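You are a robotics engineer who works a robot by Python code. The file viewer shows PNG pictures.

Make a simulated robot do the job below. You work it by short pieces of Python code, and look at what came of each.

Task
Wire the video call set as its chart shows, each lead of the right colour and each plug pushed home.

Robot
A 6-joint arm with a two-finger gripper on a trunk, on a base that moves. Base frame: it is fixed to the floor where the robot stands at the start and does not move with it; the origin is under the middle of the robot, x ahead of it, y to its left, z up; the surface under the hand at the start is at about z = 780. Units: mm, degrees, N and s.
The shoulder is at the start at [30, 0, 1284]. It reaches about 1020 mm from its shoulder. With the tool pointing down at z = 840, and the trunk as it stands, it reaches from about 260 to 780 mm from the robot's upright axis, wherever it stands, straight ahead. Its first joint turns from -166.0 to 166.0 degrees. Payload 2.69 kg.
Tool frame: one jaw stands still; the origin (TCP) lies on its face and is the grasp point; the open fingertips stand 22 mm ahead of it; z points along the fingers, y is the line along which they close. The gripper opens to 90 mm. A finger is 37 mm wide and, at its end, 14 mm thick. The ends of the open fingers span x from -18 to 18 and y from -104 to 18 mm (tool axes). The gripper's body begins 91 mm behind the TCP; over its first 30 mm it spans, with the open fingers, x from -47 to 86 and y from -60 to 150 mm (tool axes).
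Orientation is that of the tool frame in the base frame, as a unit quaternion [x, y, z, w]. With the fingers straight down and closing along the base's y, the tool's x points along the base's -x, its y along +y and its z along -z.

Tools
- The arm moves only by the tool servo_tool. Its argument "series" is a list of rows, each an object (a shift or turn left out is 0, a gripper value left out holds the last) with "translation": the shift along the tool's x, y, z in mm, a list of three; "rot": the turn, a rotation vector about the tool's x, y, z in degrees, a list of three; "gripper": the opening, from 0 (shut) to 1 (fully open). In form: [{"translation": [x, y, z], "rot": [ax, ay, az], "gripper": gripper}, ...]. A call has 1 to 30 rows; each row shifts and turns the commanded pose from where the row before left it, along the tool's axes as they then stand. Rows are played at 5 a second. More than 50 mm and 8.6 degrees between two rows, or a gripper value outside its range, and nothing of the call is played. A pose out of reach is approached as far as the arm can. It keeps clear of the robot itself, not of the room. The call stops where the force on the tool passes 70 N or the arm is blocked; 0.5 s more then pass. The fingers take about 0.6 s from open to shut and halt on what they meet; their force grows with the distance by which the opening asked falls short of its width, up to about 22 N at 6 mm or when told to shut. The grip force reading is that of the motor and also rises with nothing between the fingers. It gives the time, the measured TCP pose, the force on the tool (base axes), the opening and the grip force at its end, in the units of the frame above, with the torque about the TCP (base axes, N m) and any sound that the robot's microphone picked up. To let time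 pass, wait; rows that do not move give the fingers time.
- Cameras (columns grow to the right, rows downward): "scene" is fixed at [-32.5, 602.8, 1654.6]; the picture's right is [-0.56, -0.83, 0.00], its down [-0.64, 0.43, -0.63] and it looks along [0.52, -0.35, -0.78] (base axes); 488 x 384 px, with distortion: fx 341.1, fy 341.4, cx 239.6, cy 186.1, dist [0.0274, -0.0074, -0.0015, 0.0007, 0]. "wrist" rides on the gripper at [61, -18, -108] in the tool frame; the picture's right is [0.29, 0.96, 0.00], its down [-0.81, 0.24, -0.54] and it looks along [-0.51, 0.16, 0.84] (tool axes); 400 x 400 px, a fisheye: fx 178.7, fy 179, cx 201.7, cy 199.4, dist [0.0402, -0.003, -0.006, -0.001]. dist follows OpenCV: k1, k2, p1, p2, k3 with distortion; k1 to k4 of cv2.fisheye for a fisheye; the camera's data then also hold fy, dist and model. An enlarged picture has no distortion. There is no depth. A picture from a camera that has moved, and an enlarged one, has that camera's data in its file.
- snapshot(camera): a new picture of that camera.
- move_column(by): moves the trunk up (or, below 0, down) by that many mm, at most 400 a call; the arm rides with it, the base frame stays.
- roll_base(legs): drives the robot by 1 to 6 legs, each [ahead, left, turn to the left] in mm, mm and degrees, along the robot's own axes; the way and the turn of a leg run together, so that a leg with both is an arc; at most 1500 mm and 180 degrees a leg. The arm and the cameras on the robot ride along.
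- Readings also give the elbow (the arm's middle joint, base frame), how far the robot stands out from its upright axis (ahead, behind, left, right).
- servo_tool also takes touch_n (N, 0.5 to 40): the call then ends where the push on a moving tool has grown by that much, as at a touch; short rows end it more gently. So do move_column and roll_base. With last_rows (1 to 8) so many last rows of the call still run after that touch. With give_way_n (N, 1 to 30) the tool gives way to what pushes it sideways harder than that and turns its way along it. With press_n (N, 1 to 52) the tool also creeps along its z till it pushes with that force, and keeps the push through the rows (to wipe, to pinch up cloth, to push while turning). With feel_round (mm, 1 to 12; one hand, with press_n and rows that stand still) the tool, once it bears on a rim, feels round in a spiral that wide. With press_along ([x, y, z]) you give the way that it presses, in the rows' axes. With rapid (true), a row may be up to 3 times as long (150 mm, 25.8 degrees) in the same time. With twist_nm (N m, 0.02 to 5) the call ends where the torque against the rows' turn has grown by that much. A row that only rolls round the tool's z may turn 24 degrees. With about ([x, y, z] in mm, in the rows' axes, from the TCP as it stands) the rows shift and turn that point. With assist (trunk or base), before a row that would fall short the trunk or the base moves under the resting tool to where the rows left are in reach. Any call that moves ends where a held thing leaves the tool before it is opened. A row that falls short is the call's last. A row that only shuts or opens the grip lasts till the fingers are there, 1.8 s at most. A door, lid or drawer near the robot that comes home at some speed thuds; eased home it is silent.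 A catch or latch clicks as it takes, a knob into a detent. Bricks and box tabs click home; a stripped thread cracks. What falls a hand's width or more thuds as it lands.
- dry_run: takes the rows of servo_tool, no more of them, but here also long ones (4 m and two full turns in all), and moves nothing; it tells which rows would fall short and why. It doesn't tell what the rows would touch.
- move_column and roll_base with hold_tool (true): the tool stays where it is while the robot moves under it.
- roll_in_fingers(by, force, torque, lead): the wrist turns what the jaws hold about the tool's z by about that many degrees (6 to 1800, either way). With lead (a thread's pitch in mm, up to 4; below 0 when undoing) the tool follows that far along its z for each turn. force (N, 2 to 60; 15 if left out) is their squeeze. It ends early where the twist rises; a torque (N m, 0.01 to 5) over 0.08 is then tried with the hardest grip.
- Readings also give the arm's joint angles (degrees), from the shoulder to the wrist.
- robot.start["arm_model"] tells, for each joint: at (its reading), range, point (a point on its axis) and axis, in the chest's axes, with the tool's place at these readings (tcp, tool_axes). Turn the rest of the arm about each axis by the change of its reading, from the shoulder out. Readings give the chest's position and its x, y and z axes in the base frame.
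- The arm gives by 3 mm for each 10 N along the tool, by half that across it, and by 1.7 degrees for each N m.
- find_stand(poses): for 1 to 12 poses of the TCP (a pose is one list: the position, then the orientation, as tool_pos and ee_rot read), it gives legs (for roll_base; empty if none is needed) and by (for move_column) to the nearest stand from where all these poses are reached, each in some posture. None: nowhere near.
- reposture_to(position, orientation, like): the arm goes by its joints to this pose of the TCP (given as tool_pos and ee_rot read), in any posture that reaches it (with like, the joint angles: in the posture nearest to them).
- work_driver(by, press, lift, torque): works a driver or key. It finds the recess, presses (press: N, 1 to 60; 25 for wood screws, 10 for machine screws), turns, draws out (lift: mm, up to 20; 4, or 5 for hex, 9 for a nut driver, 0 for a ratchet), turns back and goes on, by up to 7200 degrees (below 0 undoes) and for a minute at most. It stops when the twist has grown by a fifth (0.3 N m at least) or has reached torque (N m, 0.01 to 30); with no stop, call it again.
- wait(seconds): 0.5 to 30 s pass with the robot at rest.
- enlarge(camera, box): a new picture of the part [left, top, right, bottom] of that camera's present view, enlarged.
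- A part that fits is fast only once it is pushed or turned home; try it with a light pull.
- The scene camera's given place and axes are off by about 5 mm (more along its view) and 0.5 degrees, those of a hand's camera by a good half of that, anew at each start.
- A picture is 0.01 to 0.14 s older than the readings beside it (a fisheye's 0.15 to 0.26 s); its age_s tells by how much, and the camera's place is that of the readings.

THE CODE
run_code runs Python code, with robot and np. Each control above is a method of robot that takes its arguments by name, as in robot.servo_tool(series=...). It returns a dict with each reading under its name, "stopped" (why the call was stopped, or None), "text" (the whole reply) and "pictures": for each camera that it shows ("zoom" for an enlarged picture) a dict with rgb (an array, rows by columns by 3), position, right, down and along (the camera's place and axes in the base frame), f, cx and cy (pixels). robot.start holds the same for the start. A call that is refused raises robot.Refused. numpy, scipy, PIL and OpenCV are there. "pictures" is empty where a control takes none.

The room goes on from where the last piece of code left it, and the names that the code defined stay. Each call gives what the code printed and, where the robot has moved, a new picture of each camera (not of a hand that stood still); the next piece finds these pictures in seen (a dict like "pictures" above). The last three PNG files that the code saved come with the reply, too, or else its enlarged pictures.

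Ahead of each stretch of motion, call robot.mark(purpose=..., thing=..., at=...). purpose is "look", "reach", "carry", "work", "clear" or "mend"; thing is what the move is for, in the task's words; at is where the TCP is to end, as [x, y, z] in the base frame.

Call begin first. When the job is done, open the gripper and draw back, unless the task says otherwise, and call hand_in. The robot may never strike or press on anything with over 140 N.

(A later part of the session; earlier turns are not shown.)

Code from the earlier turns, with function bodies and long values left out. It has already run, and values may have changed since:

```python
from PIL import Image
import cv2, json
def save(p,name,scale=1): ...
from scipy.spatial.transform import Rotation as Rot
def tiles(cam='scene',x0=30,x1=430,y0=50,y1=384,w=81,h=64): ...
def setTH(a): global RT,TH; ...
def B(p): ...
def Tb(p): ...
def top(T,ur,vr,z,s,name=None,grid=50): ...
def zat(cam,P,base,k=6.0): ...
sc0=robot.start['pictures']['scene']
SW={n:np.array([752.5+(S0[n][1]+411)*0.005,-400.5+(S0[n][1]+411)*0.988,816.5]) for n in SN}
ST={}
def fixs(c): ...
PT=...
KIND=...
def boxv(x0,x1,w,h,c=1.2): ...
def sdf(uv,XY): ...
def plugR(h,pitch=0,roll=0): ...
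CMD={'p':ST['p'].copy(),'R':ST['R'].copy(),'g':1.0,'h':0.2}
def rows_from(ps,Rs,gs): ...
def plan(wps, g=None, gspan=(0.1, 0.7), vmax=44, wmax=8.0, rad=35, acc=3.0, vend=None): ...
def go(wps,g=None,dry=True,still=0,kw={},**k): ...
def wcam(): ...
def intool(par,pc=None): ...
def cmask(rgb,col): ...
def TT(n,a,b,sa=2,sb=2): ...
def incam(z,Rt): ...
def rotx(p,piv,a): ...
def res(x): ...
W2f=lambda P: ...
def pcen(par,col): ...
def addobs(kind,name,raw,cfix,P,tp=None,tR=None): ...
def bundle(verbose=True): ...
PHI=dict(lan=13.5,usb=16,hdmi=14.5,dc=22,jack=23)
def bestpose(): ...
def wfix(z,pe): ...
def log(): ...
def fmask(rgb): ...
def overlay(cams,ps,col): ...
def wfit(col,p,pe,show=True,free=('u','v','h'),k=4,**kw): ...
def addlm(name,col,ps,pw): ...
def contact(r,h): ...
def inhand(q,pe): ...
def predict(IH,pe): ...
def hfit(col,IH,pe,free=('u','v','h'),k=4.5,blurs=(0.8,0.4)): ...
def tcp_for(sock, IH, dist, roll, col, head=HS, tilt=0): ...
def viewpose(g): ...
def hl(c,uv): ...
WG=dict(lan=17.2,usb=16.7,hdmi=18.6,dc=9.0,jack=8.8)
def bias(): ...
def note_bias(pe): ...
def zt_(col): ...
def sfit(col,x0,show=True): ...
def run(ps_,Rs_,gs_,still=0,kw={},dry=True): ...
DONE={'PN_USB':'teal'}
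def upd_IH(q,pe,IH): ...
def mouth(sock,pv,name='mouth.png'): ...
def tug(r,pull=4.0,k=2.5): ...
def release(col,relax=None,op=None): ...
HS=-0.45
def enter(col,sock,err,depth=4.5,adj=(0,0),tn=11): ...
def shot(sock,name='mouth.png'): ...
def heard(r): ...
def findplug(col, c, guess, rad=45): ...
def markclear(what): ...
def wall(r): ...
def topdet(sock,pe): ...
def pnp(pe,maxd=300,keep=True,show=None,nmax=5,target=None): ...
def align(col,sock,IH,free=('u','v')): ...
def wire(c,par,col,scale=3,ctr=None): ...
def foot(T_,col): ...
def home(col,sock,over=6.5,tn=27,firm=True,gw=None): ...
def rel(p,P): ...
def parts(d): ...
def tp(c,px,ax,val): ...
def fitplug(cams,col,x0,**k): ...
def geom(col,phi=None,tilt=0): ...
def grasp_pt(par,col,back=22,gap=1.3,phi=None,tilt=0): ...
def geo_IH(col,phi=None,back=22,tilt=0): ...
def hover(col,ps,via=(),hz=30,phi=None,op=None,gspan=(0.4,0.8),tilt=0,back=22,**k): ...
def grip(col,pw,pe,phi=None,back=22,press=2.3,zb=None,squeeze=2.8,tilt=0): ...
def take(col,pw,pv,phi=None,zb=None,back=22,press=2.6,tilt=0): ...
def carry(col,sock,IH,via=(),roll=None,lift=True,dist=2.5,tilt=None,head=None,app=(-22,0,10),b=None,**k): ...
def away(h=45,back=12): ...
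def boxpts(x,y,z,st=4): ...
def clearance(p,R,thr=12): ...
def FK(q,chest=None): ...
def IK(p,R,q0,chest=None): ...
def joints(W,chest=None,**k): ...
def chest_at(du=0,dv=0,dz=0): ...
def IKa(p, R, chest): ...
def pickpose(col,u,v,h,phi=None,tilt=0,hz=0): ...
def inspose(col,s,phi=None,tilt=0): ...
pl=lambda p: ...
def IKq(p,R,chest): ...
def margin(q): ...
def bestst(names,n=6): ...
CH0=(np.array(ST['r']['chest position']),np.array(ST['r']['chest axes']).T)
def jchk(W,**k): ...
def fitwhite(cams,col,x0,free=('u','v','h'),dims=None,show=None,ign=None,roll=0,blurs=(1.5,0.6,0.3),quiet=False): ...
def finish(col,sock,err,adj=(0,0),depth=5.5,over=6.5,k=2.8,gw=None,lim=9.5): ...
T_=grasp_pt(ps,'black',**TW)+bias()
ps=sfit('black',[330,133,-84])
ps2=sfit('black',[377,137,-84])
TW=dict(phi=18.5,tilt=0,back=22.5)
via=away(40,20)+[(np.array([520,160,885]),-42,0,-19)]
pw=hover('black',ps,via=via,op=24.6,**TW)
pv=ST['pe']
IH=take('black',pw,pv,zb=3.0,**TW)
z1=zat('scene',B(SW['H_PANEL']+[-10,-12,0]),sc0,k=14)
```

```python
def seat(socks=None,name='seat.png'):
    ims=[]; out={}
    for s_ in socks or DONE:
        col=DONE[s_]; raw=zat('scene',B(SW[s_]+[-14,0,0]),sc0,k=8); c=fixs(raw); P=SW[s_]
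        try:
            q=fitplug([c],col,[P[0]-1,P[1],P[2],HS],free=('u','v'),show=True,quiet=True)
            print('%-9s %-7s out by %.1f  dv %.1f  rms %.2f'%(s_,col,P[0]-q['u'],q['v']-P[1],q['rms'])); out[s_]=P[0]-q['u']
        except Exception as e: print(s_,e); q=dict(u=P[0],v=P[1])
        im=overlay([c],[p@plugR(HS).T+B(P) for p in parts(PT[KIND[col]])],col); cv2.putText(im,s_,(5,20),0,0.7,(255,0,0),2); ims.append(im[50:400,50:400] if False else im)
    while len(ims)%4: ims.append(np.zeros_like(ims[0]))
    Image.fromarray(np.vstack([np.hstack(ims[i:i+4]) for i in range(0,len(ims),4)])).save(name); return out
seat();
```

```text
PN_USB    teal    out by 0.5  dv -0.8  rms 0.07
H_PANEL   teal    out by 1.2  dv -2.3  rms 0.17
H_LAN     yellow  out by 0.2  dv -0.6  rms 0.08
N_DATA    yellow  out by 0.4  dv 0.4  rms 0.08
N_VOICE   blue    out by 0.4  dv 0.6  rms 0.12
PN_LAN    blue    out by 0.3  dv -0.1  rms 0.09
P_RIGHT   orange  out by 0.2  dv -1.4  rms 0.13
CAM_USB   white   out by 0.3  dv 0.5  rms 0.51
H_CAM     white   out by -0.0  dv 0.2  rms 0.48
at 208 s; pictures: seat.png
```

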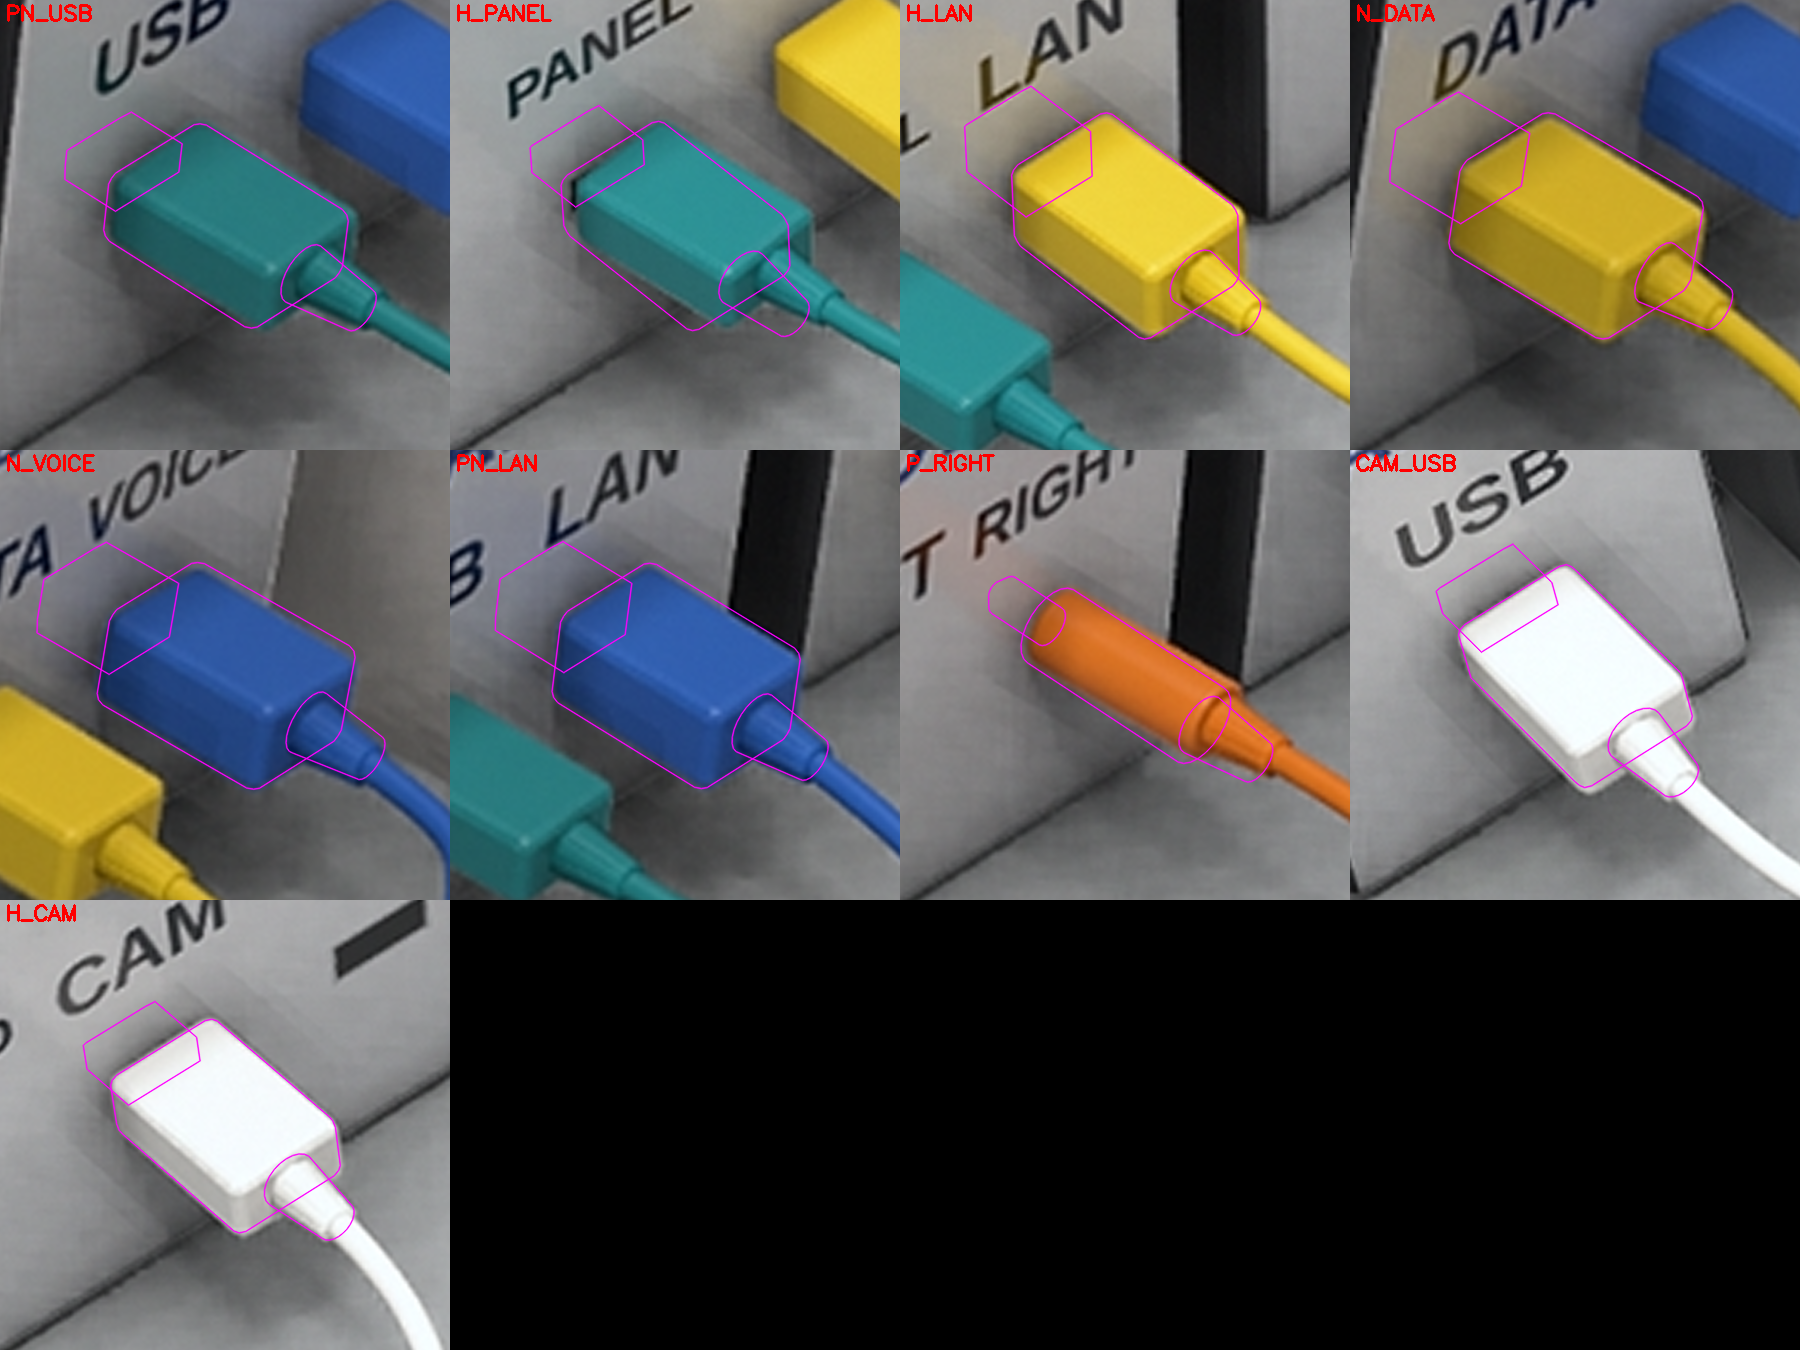

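```python
pre=tcp_for('H_VIDEO',IH,3,-18.5,'black'); robot.mark(purpose='carry',thing='black plug to CALL HUB VIDEO',at=[float(x) for x in B(pre)])
via=[(np.array([350,185,905]),-62,0,-18.5),(np.array([520,170,915]),-22,0,-18.5)]
jchk([(Tb(CMD['p'])+[0,0,22],CMD['h'],0,-18.5)]+via+[(pre+[-18,0,10],HS,0,-18.5),(pre+[3,0,1],HS,0,-18.5)],rad=45)
r=carry('black','H_VIDEO',IH,via=via,b=(3.2,1.7,2.0),dist=3,app=(-22,0,12),vmax=38)
err,q=align('black','H_VIDEO',IH)
```

```text
rows 16 min [-43.   1.  57. -35.  21.   4.] max [-11.  53. 140.  21.  67. 160.] step [ 5.  7. 10.  8.  5. 18.]
t=211.9 tcp(T) [721.1 137.  832.7] yaw/pitch/roll [-0.51 -0.07 18.58] F(T) [ 0.6 -0.6  1. ] M [-0.02 -0.01  0.  ] w 16.8 gf 11.9 stop None
  bias [2.7 1.6 1.5] mean [3.3 2.  2.3]
  pnp ['H_MIC', 'H_VIDEO'] shift [ 0.56 -0.18  0.01] rot [-0.02 -0.02 -0.01] cost 0.4
black {'u': 745.19, 'v': 130.73, 'rms': 0.1}
  predicted {'u': 744.78, 'v': 130.81, 'z': 816.56, 'h': -0.51, 'pitch': -0.07, 'roll': 0.38}
  socket - nose [ 1.43  0.19 -0.57]
at 212 s; pictures: scene, wrist, align.png
```

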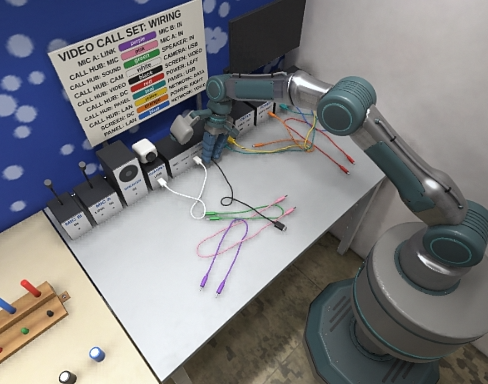

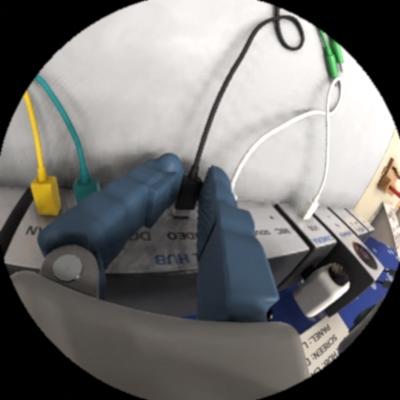

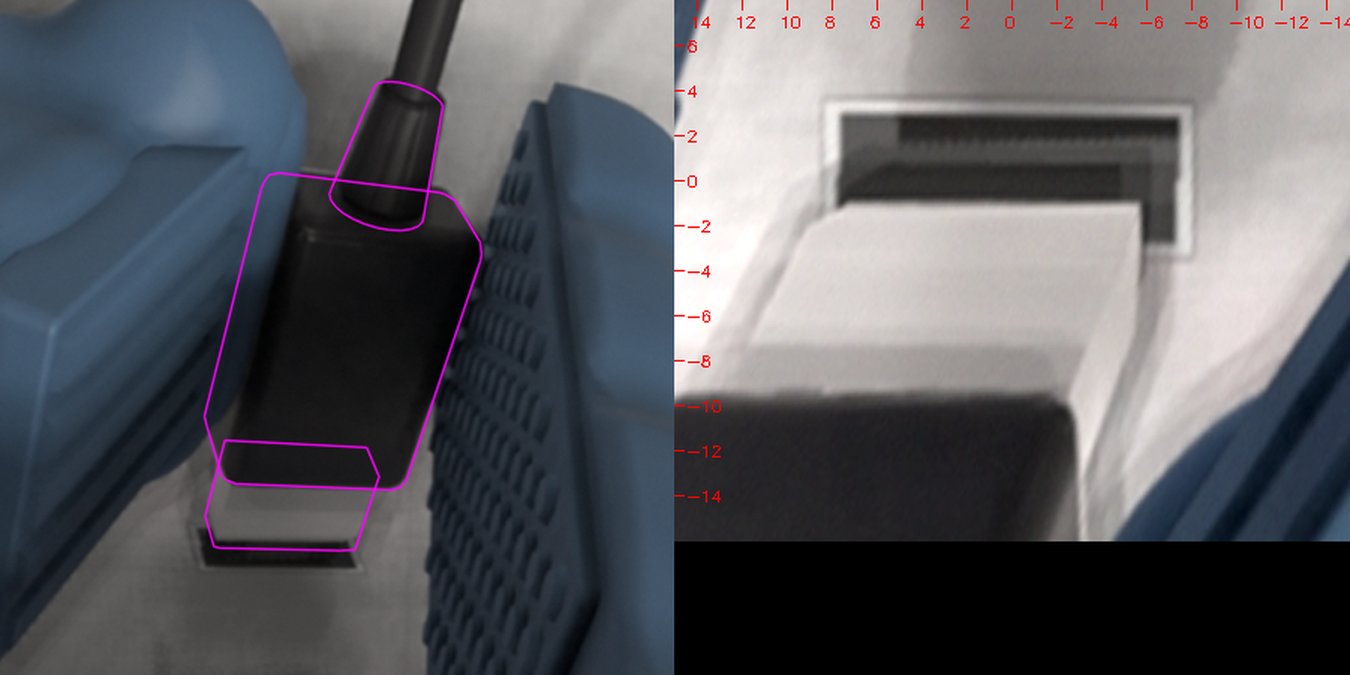

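```python
ok=finish('black','H_VIDEO',err,adj=(-0.3,0.5),k=2.65)
T3=tiles('scene',170,370,110,290); top([fixs(t) for t in T3],(300,780),(-260,340),784,2,'top.png');
```

```text
t=213.5 tcp(T) [726.1 136.1 831.4] yaw/pitch/roll [-0.56  0.3  18.49] F(T) [-5.  -1.1  2.3] M [ 0.01  0.05 -0.06] w 16.8 gf 12.2 stop None
  F [-5.1 -0.7  1.2]
t=215.3 tcp(T) [732.5 137.1 831.6] yaw/pitch/roll [-0.25  0.83 18.42] F(T) [-19.9  -1.4   0.7] M [-0.01  0.21 -0.12] w 16.8 gf 22.0 stop None heard: snap
  F [-19.5  -1.7   1.4]
t=216.4 tcp(T) [732.1 137.  831.1] yaw/pitch/roll [-0.21 -0.35 18.56] F(T) [ 6.8  0.5 -2.3] M [ 0.05 -0.08  0.06] w 16.8 gf 22.1 stop None
  pull [ 5.6  1.  -1.4] back 9.0
  cmd [732.9 137.8 833.2] read [732.1 137.  831.1] cam [733.3 137.2 831.1]
at 216 s; pictures: scene, wrist, mouth.png, top.png
```

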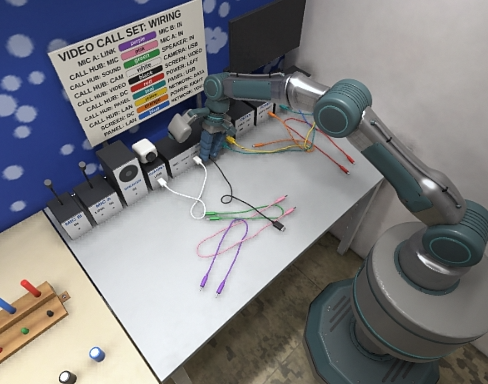

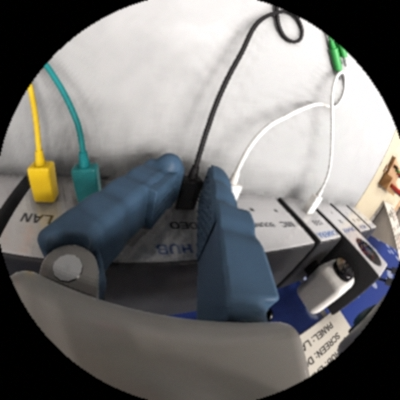

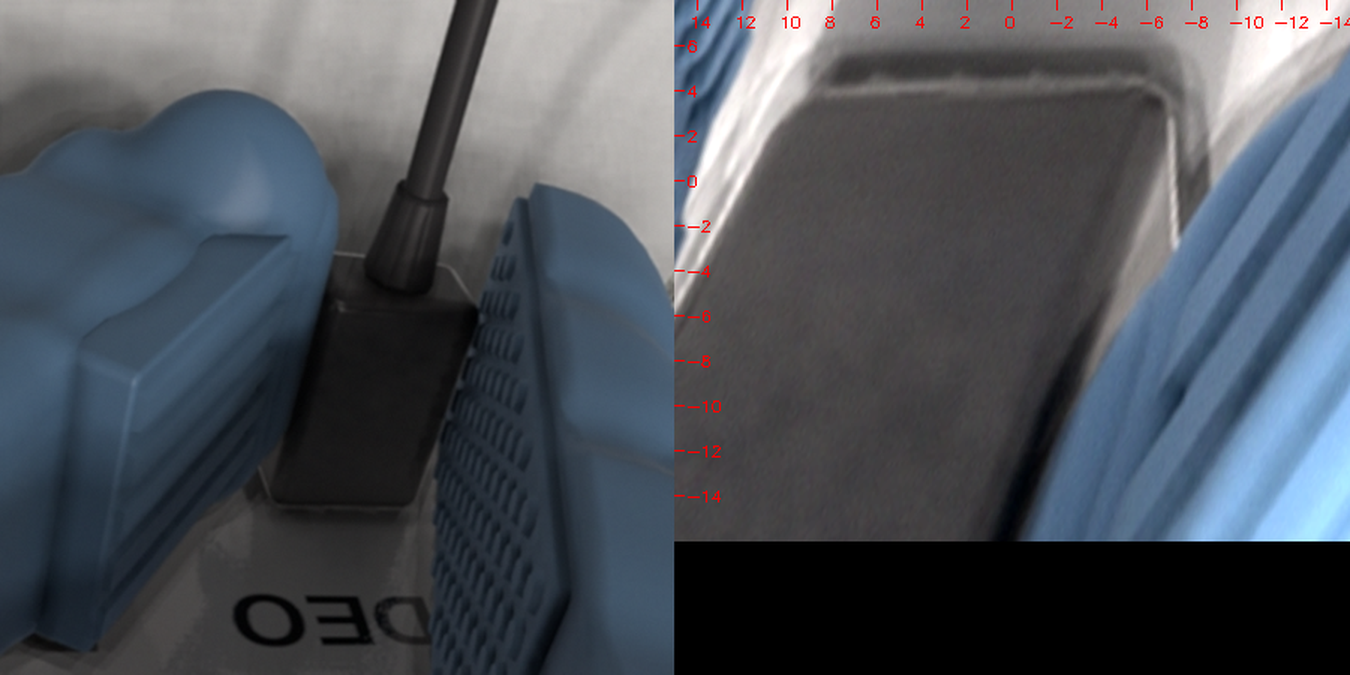

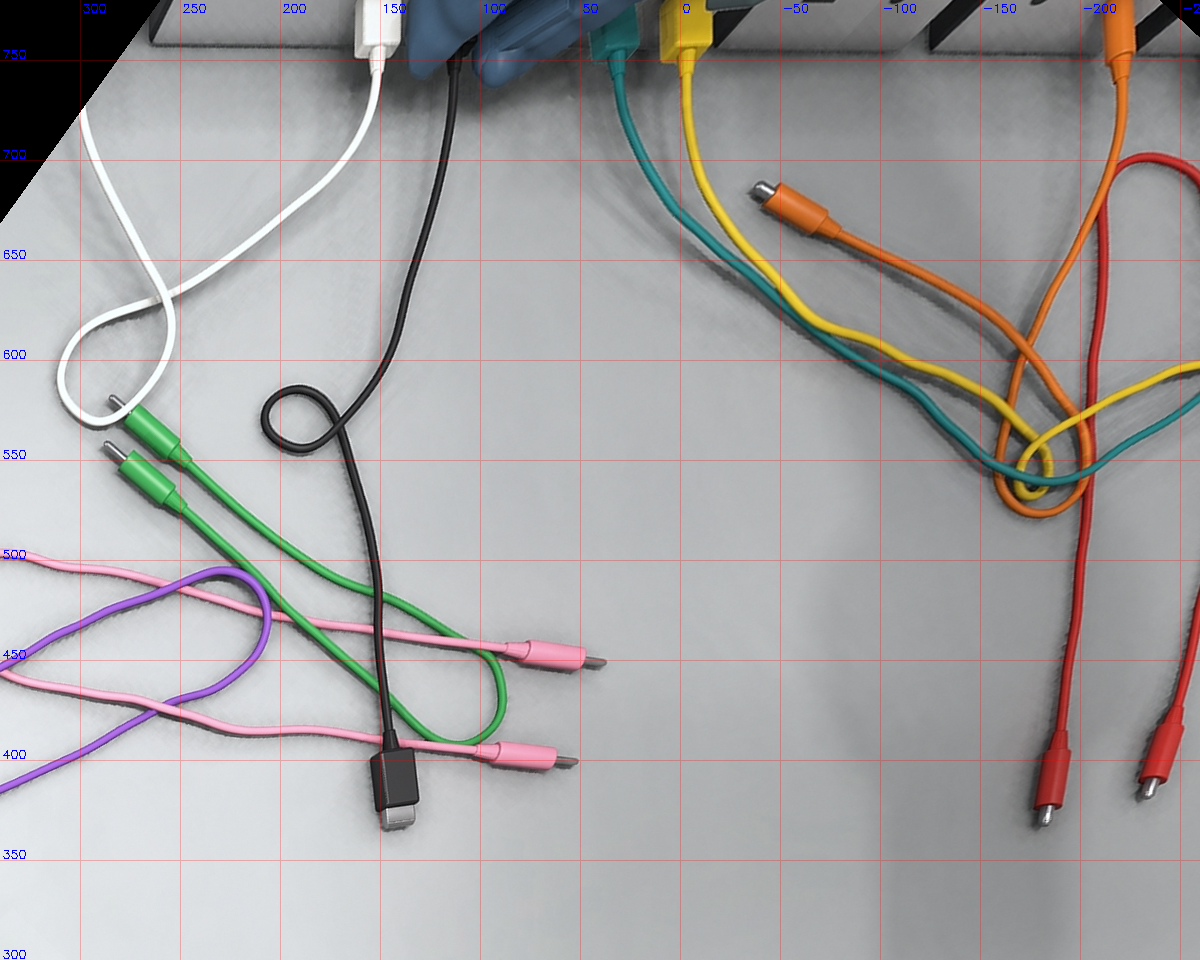

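```python
DONE['H_VIDEO']='black'
P=SW['H_PANEL']; cs=fixs(zat('scene',B(P+[-14,0,0]),sc0,k=8))
qt=fitplug([cs],'teal',[P[0]-1,P[1]-0.5,P[2],5],free=('u','v','h'),show=True); print(P)
pe=bestpose(); pv=pnp(pe,keep=False); cw=wfix(zat('wrist',B(P+[-14,0,0]),ST['w'],k=5),pv)
qw=fitplug([cw],'teal',[P[0]-1,P[1]-0.5,P[2],5],free=('u','v','h'),show=True,ign=[fmask(cw['rgb'])])
ps=sfit('black',[374,142,184]); q2=fitplug([ps['c']],'black',[ps['u'],ps['v'],ps['z'],ps['h'],3],free=('u','v','h','pitch'),show=True)
Image.fromarray(np.vstack([np.hstack([qt['im'],qw['im']]),np.hstack([ps['im'],q2['im']])])).save('fit.png')
z1=zat('scene',B([395,135,788]),sc0,k=10); save(z1,'a.png',2)
print(IKq(*pickpose('black',ps['u'],ps['v'],184),CH0))
```

```text
teal {'u': 741.7, 'v': 56.04, 'h': 16.75, 'rms': 0.26}
[755.89602882  56.6914529  815.99824803]
  pnp ['H_MIC'] shift [ 0.51 -0.3  -0.04] rot [-0.01 -0.01 -0.03] cost 0.4
teal {'u': 754.61, 'v': 56.79, 'h': 6.63, 'rms': 0.11}
black {'u': 376.16, 'v': 143.17, 'h': 187.32, 'rms': 0.15}
black {'u': 375.67, 'v': 143.19, 'h': 190.44, 'pitch': 5.85, 'rms': 0.14}
[ -37.44698078   24.19636126  116.71385851  -19.56624445   51.00790835
 -132.32456007]
at 216 s; pictures: fit.png, a.png
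```

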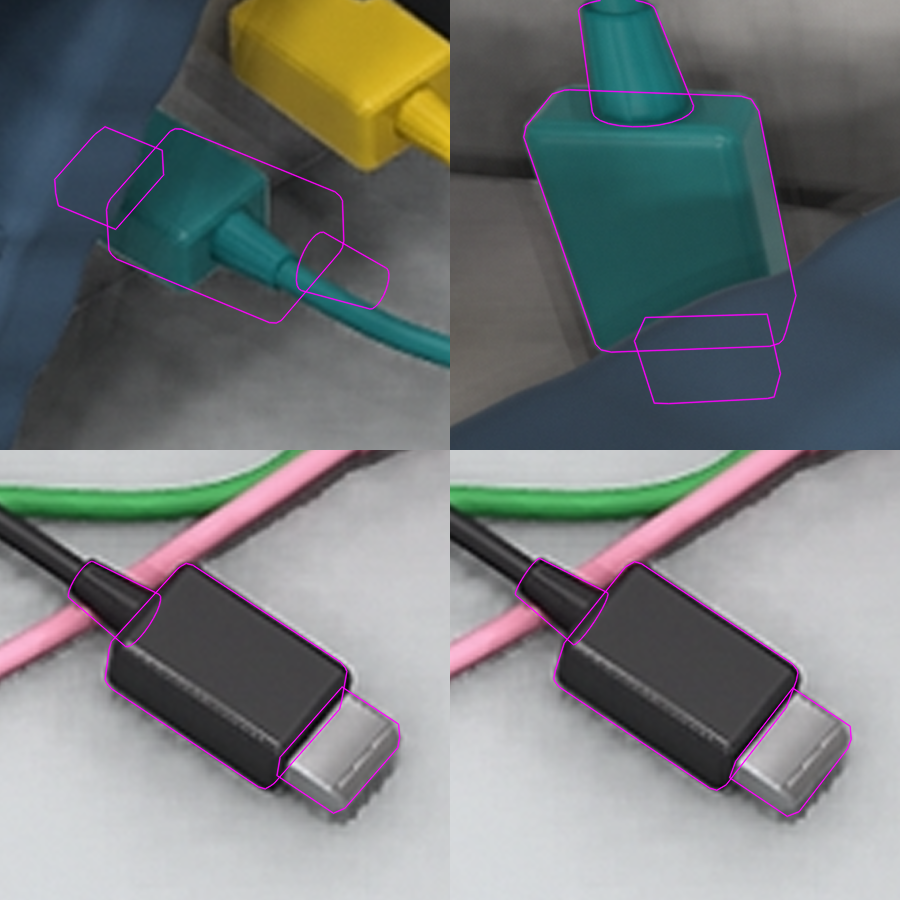

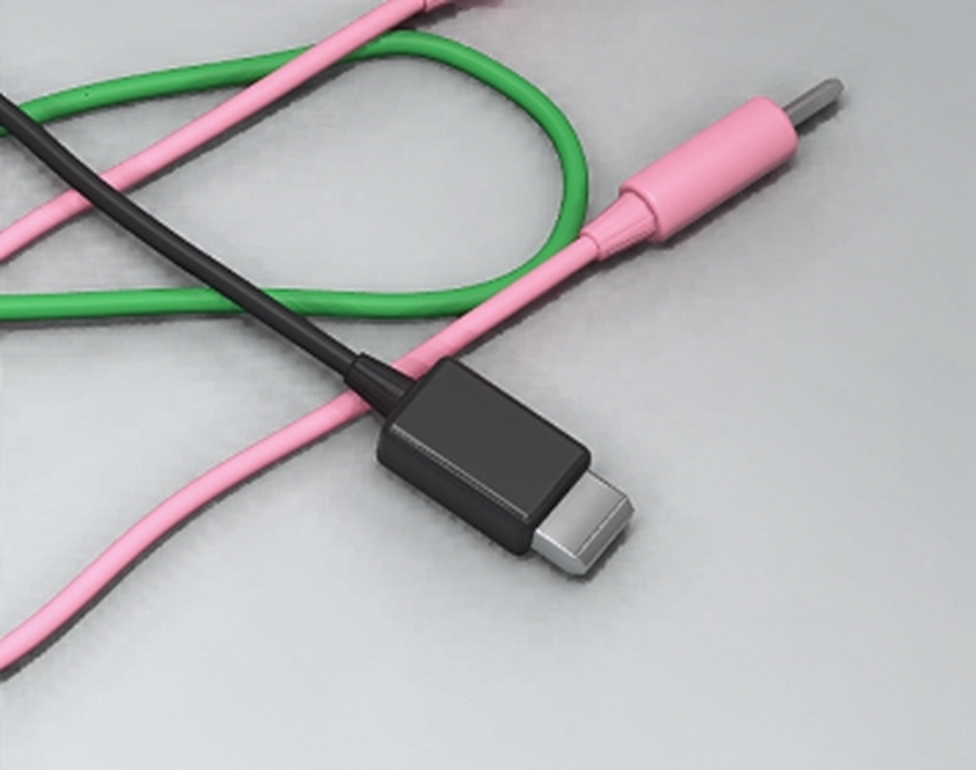

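```python
markclear('black plug'); r=release('black',relax=2.0)
bb=np.array([2.2,1.9,1.7]); tp_=np.array([703.5,59.0,834.0])+bb
robot.mark(purpose='mend',thing='teal plug in CALL HUB PANEL, standing askew',at=[float(x) for x in B(tp_)])
W=away(26,14)+[(np.array([703,85,856]),HS,0,-6),(tp_+[-3,0.5,14],HS,0,0),(tp_,HS,0,0)]
jchk(W,vmax=30)
r=go(W,still=2,vmax=30,rad=20)
pe=bestpose(); pv=pnp(pe,keep=False); print('cmd',Tb(CMD['p']).round(1),'true',Tb(pv).round(1))
raw=zat('wrist',B(P+[-24,0,0]),ST['w'],k=4); cw=wfix(raw,pv)
qw=fitplug([cw],'teal',[754.6,56.8,P[2],6.6],free=('u','v','h'),show=True,ign=[fmask(cw['rgb'])])
print('in tool',(ST['R'].T@(B([qw['u'],qw['v'],qw['z']])+plugR(qw['h'])@np.array([-27,0,0])-pv)).round(1))
z1=zat('scene',B(P+[-30,0,0]),sc0,k=10)
Image.fromarray(np.hstack([np.array(Image.fromarray(raw['rgb']).resize((600,600),Image.LANCZOS)),np.array(Image.fromarray(z1['rgb']).resize((762,600),Image.LANCZOS))])).save('a.png')
```

```text
t=217.3 tcp(T) [730.8 136.6 832.2] yaw/pitch/roll [-0.46  0.29 18.36] F(T) [-0.3  0.1  1.2] M [ 0.01 -0.04  0.03] w 21.6 gf 0.0 stop None
rows 7 min [-11.  48.  52.  -0.  69.   5.] max [-10.  55.  62.  19.  70.  12.] step [0. 3. 4. 7. 1. 3.]
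t=219.2 tcp(T) [702.6  58.6 835.2] yaw/pitch/roll [-0.37 -0.11 -0.01] F(T) [-0.4  0.5  0.9] M [ 0.02  0.01 -0.03] w 21.6 gf 0.0 stop None
  pnp ['S_DC', 'H_SOUND', 'P_LEFT', 'H_MIC'] shift [-0.12  0.27  0.14] rot [ 0.06 -0.   -0.02] cost 0.5
cmd [705.7  60.9 835.7] true [702.7  58.6 835. ]
teal {'u': 754.71, 'v': 56.28, 'h': 6.06, 'rms': 0.07}
in tool [-25.2  -5.   19.1]
at 219 s; pictures: scene, wrist, a.png
```

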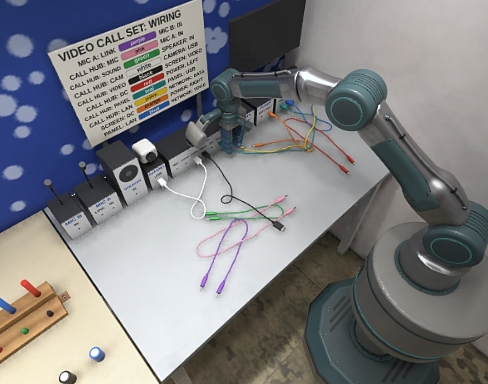

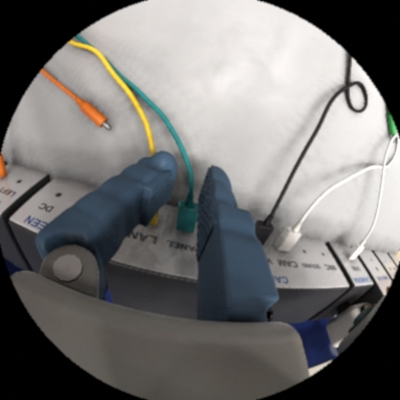

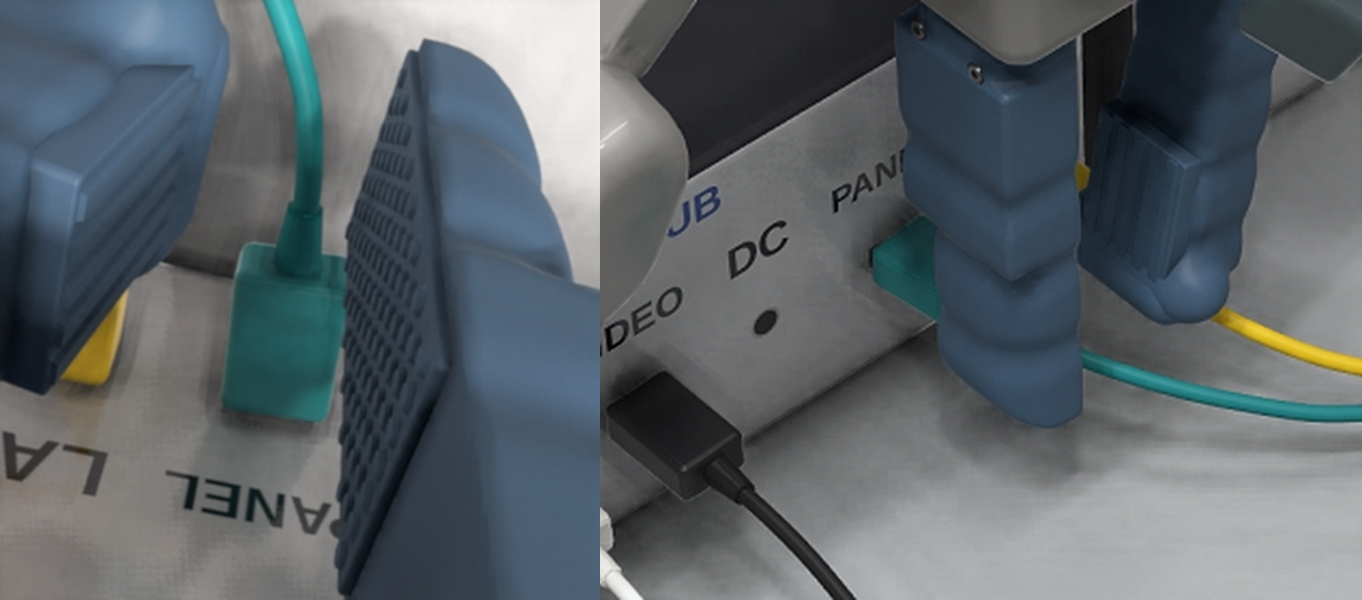

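```python
c_=Tb(CMD['p']); robot.mark(purpose='work',thing='press teal plug home in CALL HUB PANEL',at=[float(x) for x in B(c_+[7,2,-1.5])])
st=[(2.8,-0.6,-1.2),(5.0,-0.7,-1.6),(6.8,-0.6,-1.6),(8.4,0.2,-1.6),(10.0,1.1,-1.6),(11.6,2.0,-1.6),(13.2,2.6,-1.6),(14.2,2.8,-1.6)]
r=run([B(c_+s_) for s_ in st],[CMD['R']]*len(st),[None]*len(st),still=2,kw=dict(touch_n=23),dry=False); print(Tb(r['mean force']).round(1) if r.get('mean force') else None,heard(r))
pe=bestpose(); pv=pnp(pe,keep=False); print('cmd',Tb(CMD['p']).round(1),'true',Tb(pv).round(1))
raw=zat('wrist',B(P+[-24,0,0]),ST['w'],k=4); cw=wfix(raw,pv)
qw=fitplug([cw],'teal',[755.2,56.8,P[2],3],free=('u','v','h'),show=True,ign=[fmask(cw['rgb'])])
z1=zat('scene',B(P+[-30,0,0]),sc0,k=10)
Image.fromarray(np.hstack([np.array(Image.fromarray(raw['rgb']).resize((600,600),Image.LANCZOS)),np.array(Image.fromarray(z1['rgb']).resize((762,600),Image.LANCZOS))])).save('a.png')
```

```text
t=221.4 tcp(T) [710.4  62.9 833.8] yaw/pitch/roll [-1.07  0.71 -0.3 ] F(T) [-20.6  -0.7   4. ] M [-0.09  0.26 -0.37] w 22.8 gf 1.5 stop None
[-20.7  -0.5   3.5] []
  pnp ['S_DC', 'H_SOUND', 'P_LEFT', 'H_MIC'] shift [-0.04 -0.66  0.14] rot [-0.   -0.   -0.07] cost 0.9
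cmd [719.9  63.7 834.1] true [710.6  61.3 833.2]
teal {'u': 754.83, 'v': 57.08, 'h': 1.3, 'rms': 0.07}
at 221 s; pictures: scene, wrist, a.png
```

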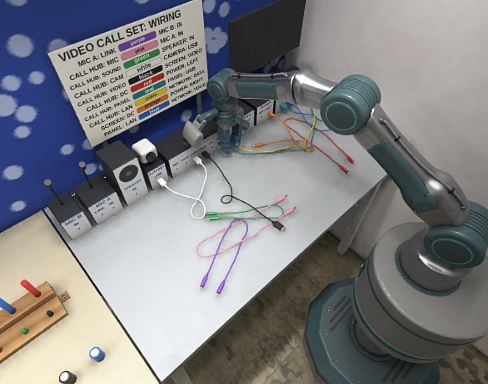

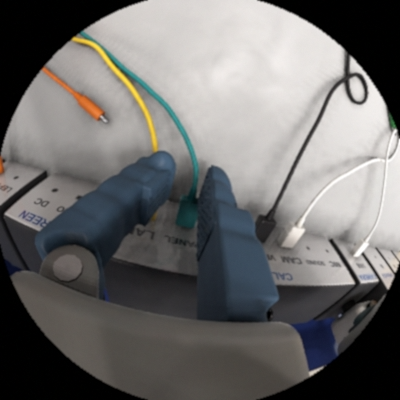

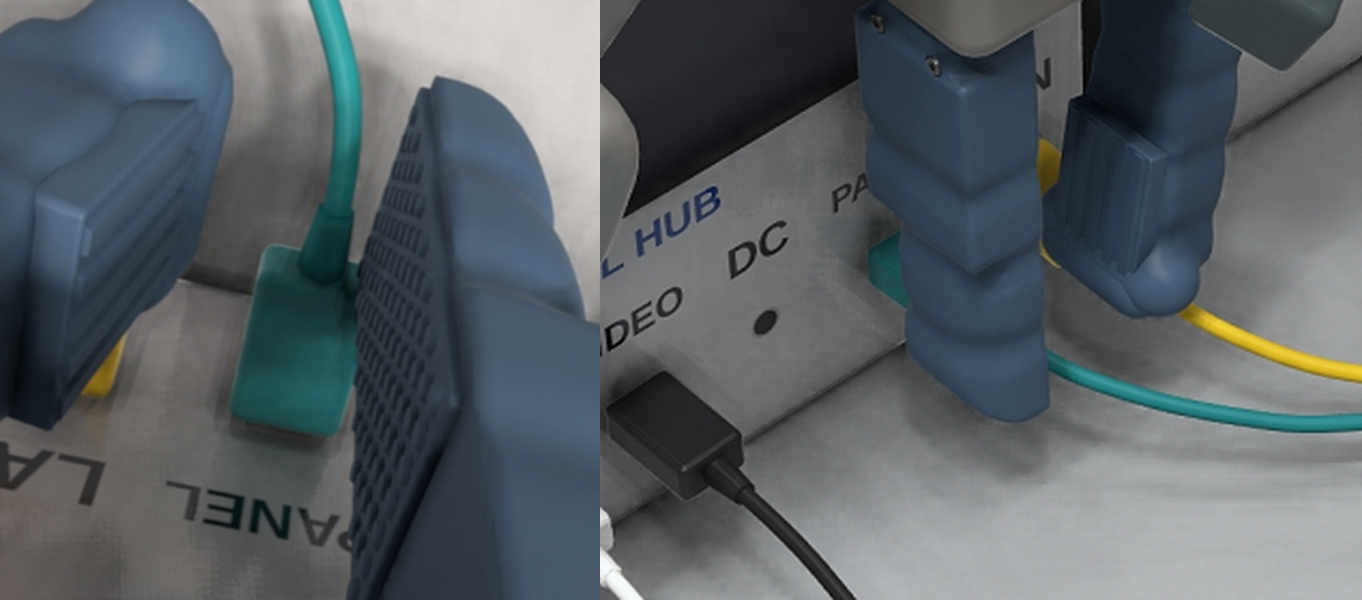

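```python
def pose_rel(par,col,phi,back=22.5,gap=1.2,tilt=0):
    # hand pose for a plug that may be pitched; returns TCP (table frame) and (heading, tilt, roll)
    Rp=RT.T@plugR(par['h'],par['pitch'],0); n,th=geom(col,phi,tilt); H_=PT[KIND[col]]['H']
    p=np.array([par['u'],par['v'],par['z']-0.7])+Rp@np.array([-back,n+gap,th-H_/2])
    M=Rp@Rot.from_euler('x',phi,degrees=True).as_matrix()@Rot.from_euler('y',-tilt,degrees=True).as_matrix()
    e=Rot.from_matrix(M).as_euler('ZXY',degrees=True); h=e[0]+360*round((par['h']-e[0])/360)
    return p,(h,-e[2],-e[1])
ps=dict(q2); print({k:round(float(ps[k]),1) for k in 'u v z h pitch'.split()})
gp,an=pose_rel(ps,'black',21); print(gp,an)
c_=Tb(CMD['p']); bb=np.array([3.3,2.2,3.2])
robot.mark(purpose='clear',thing='teal plug',at=[float(x) for x in B(c_+[-35,3,35])])
r=go([(c_+[-14,0,0],HS,0,0),(c_+[-35,3,35],HS,0,0)],vmax=25,rad=12)
seat(['H_PANEL','H_VIDEO'],'b.png')
robot.mark(purpose='reach',thing='second black plug',at=[float(x) for x in B(gp)])
W=[(np.array([560,100,895]),85,0,-10),(gp+bb+[0,0,55],*an),(gp+bb+[0,0,30],*an)]
jchk(W+[(gp+bb,*an)])
```

```text
{'u': 375.7, 'v': 143.2, 'z': 787.2, 'h': 190.4, 'pitch': 5.8}
[397.30404866 141.00373133 803.41638991] (np.float64(188.19879508947758), np.float64(-6.259167775025396), np.float64(-20.88564331974406))
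t=222.9 tcp(T) [681.3  63.9 867.4] yaw/pitch/roll [-0.49 -0.23 -0.02] F(T) [-0.3  0.6  0.3] M [0.   0.01 0.01] w 21.6 gf 0.0 stop None
H_PANEL   teal    out by 1.0  dv -0.4  rms 0.28
H_VIDEO   black   out by 0.2  dv 0.2  rms 0.14
rows 28 min [ -41.   18.   67.  -29.   48. -130.] max [-12.  44. 120.   5.  73.  10.] step [2. 2. 3. 3. 5. 8.]
   28 [401. 143. 807. 188.  -6. -21.] [('fixed', 'table', 0.8)]
at 223 s; pictures: scene, wrist, b.png
```

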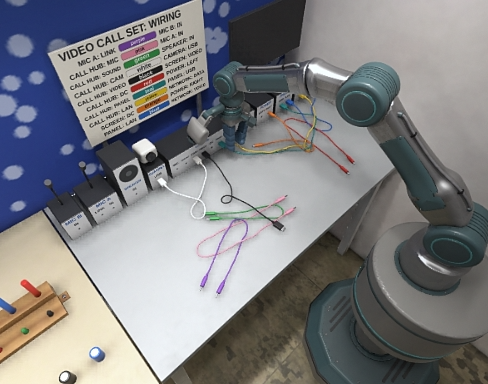

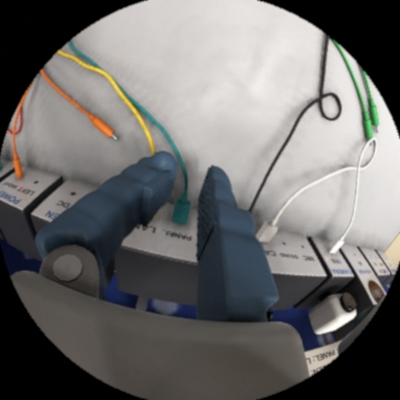

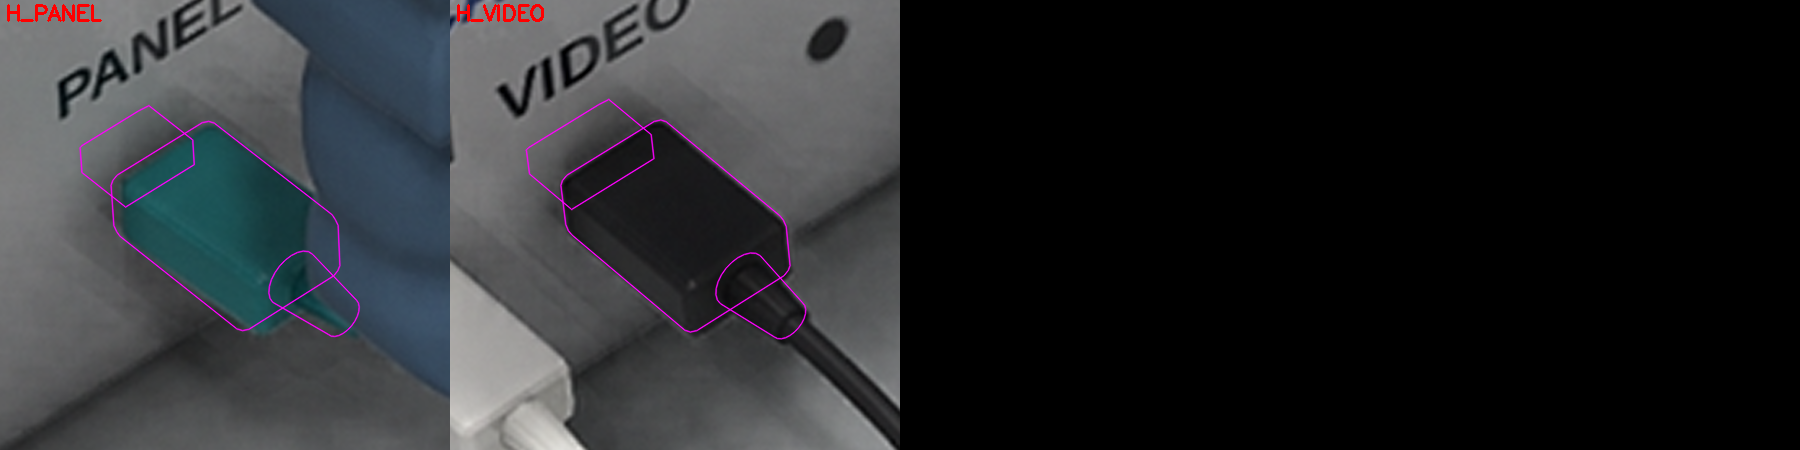

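```python
pe=bestpose(); pv=pnp(pe,keep=False); ims=[]
for s_,fr in (('H_PANEL',('u','v','h')),('H_PANEL',('u','v','h','pitch')),('P_RIGHT',('u','v','h')),('H_CAM',('u','v'))):
    P=SW[s_]; cw=wfix(zat('wrist',B(P+[-14,0,0]),ST['w'],k=6),pv)
    q=fitplug([cw],DONE[s_],[P[0]-0.5,P[1],P[2],1],free=fr,show=True,ign=[fmask(cw['rgb'])]); print(s_,'out by %.1f'%(P[0]-q['u'])); ims.append(q['im'])
Image.fromarray(np.hstack(ims)).save('fit.png')
P=SW['H_PANEL']; raw=zat('wrist',B(P+[-8,0,0]),ST['w'],k=10); im=np.clip(raw['rgb']*1.6,0,255).astype(np.uint8); save({'rgb':im},'a.png',2)
```

```text
pnp ['S_DC', 'H_SOUND', 'P_LEFT', 'H_MIC'] shift [ 0.21 -0.63  0.44] rot [-0.05 -0.02  0.01] cost 1.3
teal {'u': 754.9, 'v': 56.81, 'h': 2.68, 'rms': 0.07}
H_PANEL out by 1.0
teal {'u': 756.98, 'v': 56.91, 'h': 2.13, 'pitch': -18.83, 'rms': 0.04}
H_PANEL out by -1.1
orange {'u': 753.45, 'v': -188.22, 'h': 3.63, 'rms': 0.1}
P_RIGHT out by 0.1
white {'u': 757.05, 'v': 168.45, 'rms': 0.29}
H_CAM out by -0.1
at 223 s; pictures: fit.png, a.png
```

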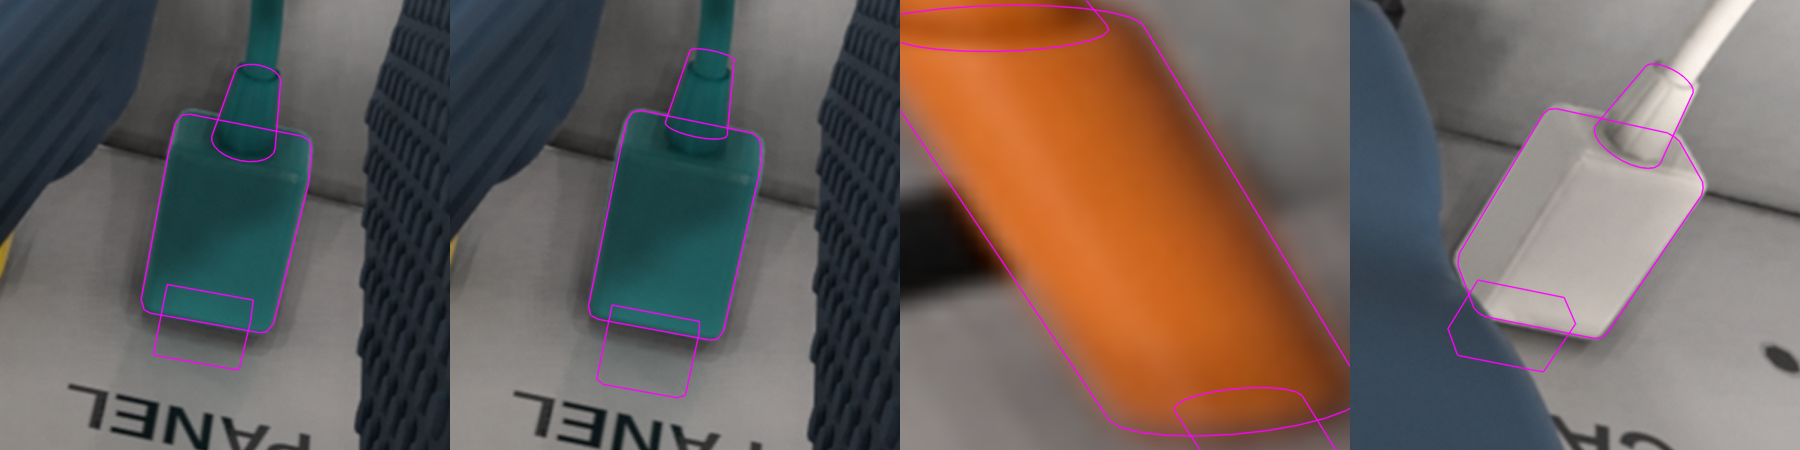

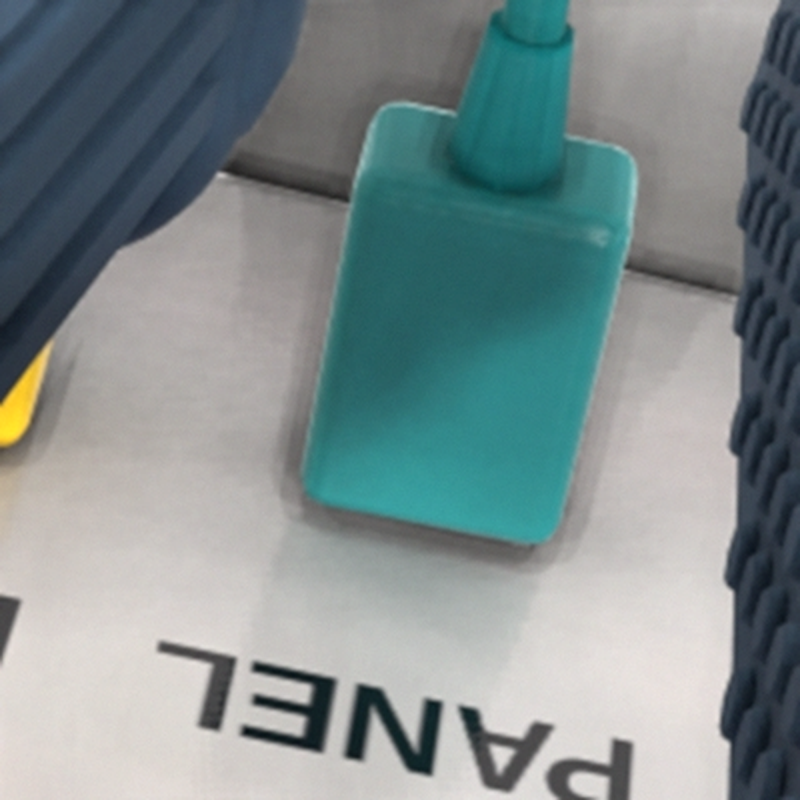

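```python
P=SW['H_PANEL']; cw_teal=wfix(zat('wrist',B(P+[-14,0,0]),ST['w'],k=6),pv)
r=go(W,still=1)
pe=bestpose(); note_bias(pe); pe=0.5*(pe+CMD['p']-B(bb)); ST['pe']=pe
cw=wfix(zat('wrist',pcen(ps,'black'),ST['w'],k=4),pe)
pw=fitplug([cw],'black',[ps['u'],ps['v'],ps['z'],ps['h'],ps['pitch']],free=('u','v','h'),show=True,ign=[fmask(cw['rgb'])])
cs=fixs(zat('scene',B(P+[-14,0,0]),sc0,k=8))
qt=fitplug([cs,cw_teal],'teal',[755.3,56.8,P[2],2.5,-2],free=('u','v','h','pitch','z'),show=True,ign=[None,fmask(cw_teal['rgb'])]); print(P)
Image.fromarray(np.hstack([pw['im'],qt['im']])).save('fit.png')
z1=zat('scene',B(SW['H_PANEL']+[-10,-12,0]),sc0,k=14); save(z1,'a.png',2)
```

```text
t=228.8 tcp(T) [397.  140.7 834.8] yaw/pitch/roll [-169.33    6.06   21.05] F(T) [-0.3  1.3  0.8] M [ 0.01 -0.    0.  ] w 21.6 gf 0.0 stop None
  bias [3.1 2.  2.4] mean [2.9 1.9 2.3]
black {'u': 374.78, 'v': 143.45, 'h': 189.06, 'rms': 0.13}
teal {'u': 754.47, 'v': 56.82, 'z': 816.7, 'h': 2.9, 'pitch': -1.78, 'rms': 0.07}
[755.89602882  56.6914529  815.99824803]
at 229 s; pictures: scene, wrist, fit.png, a.png
```

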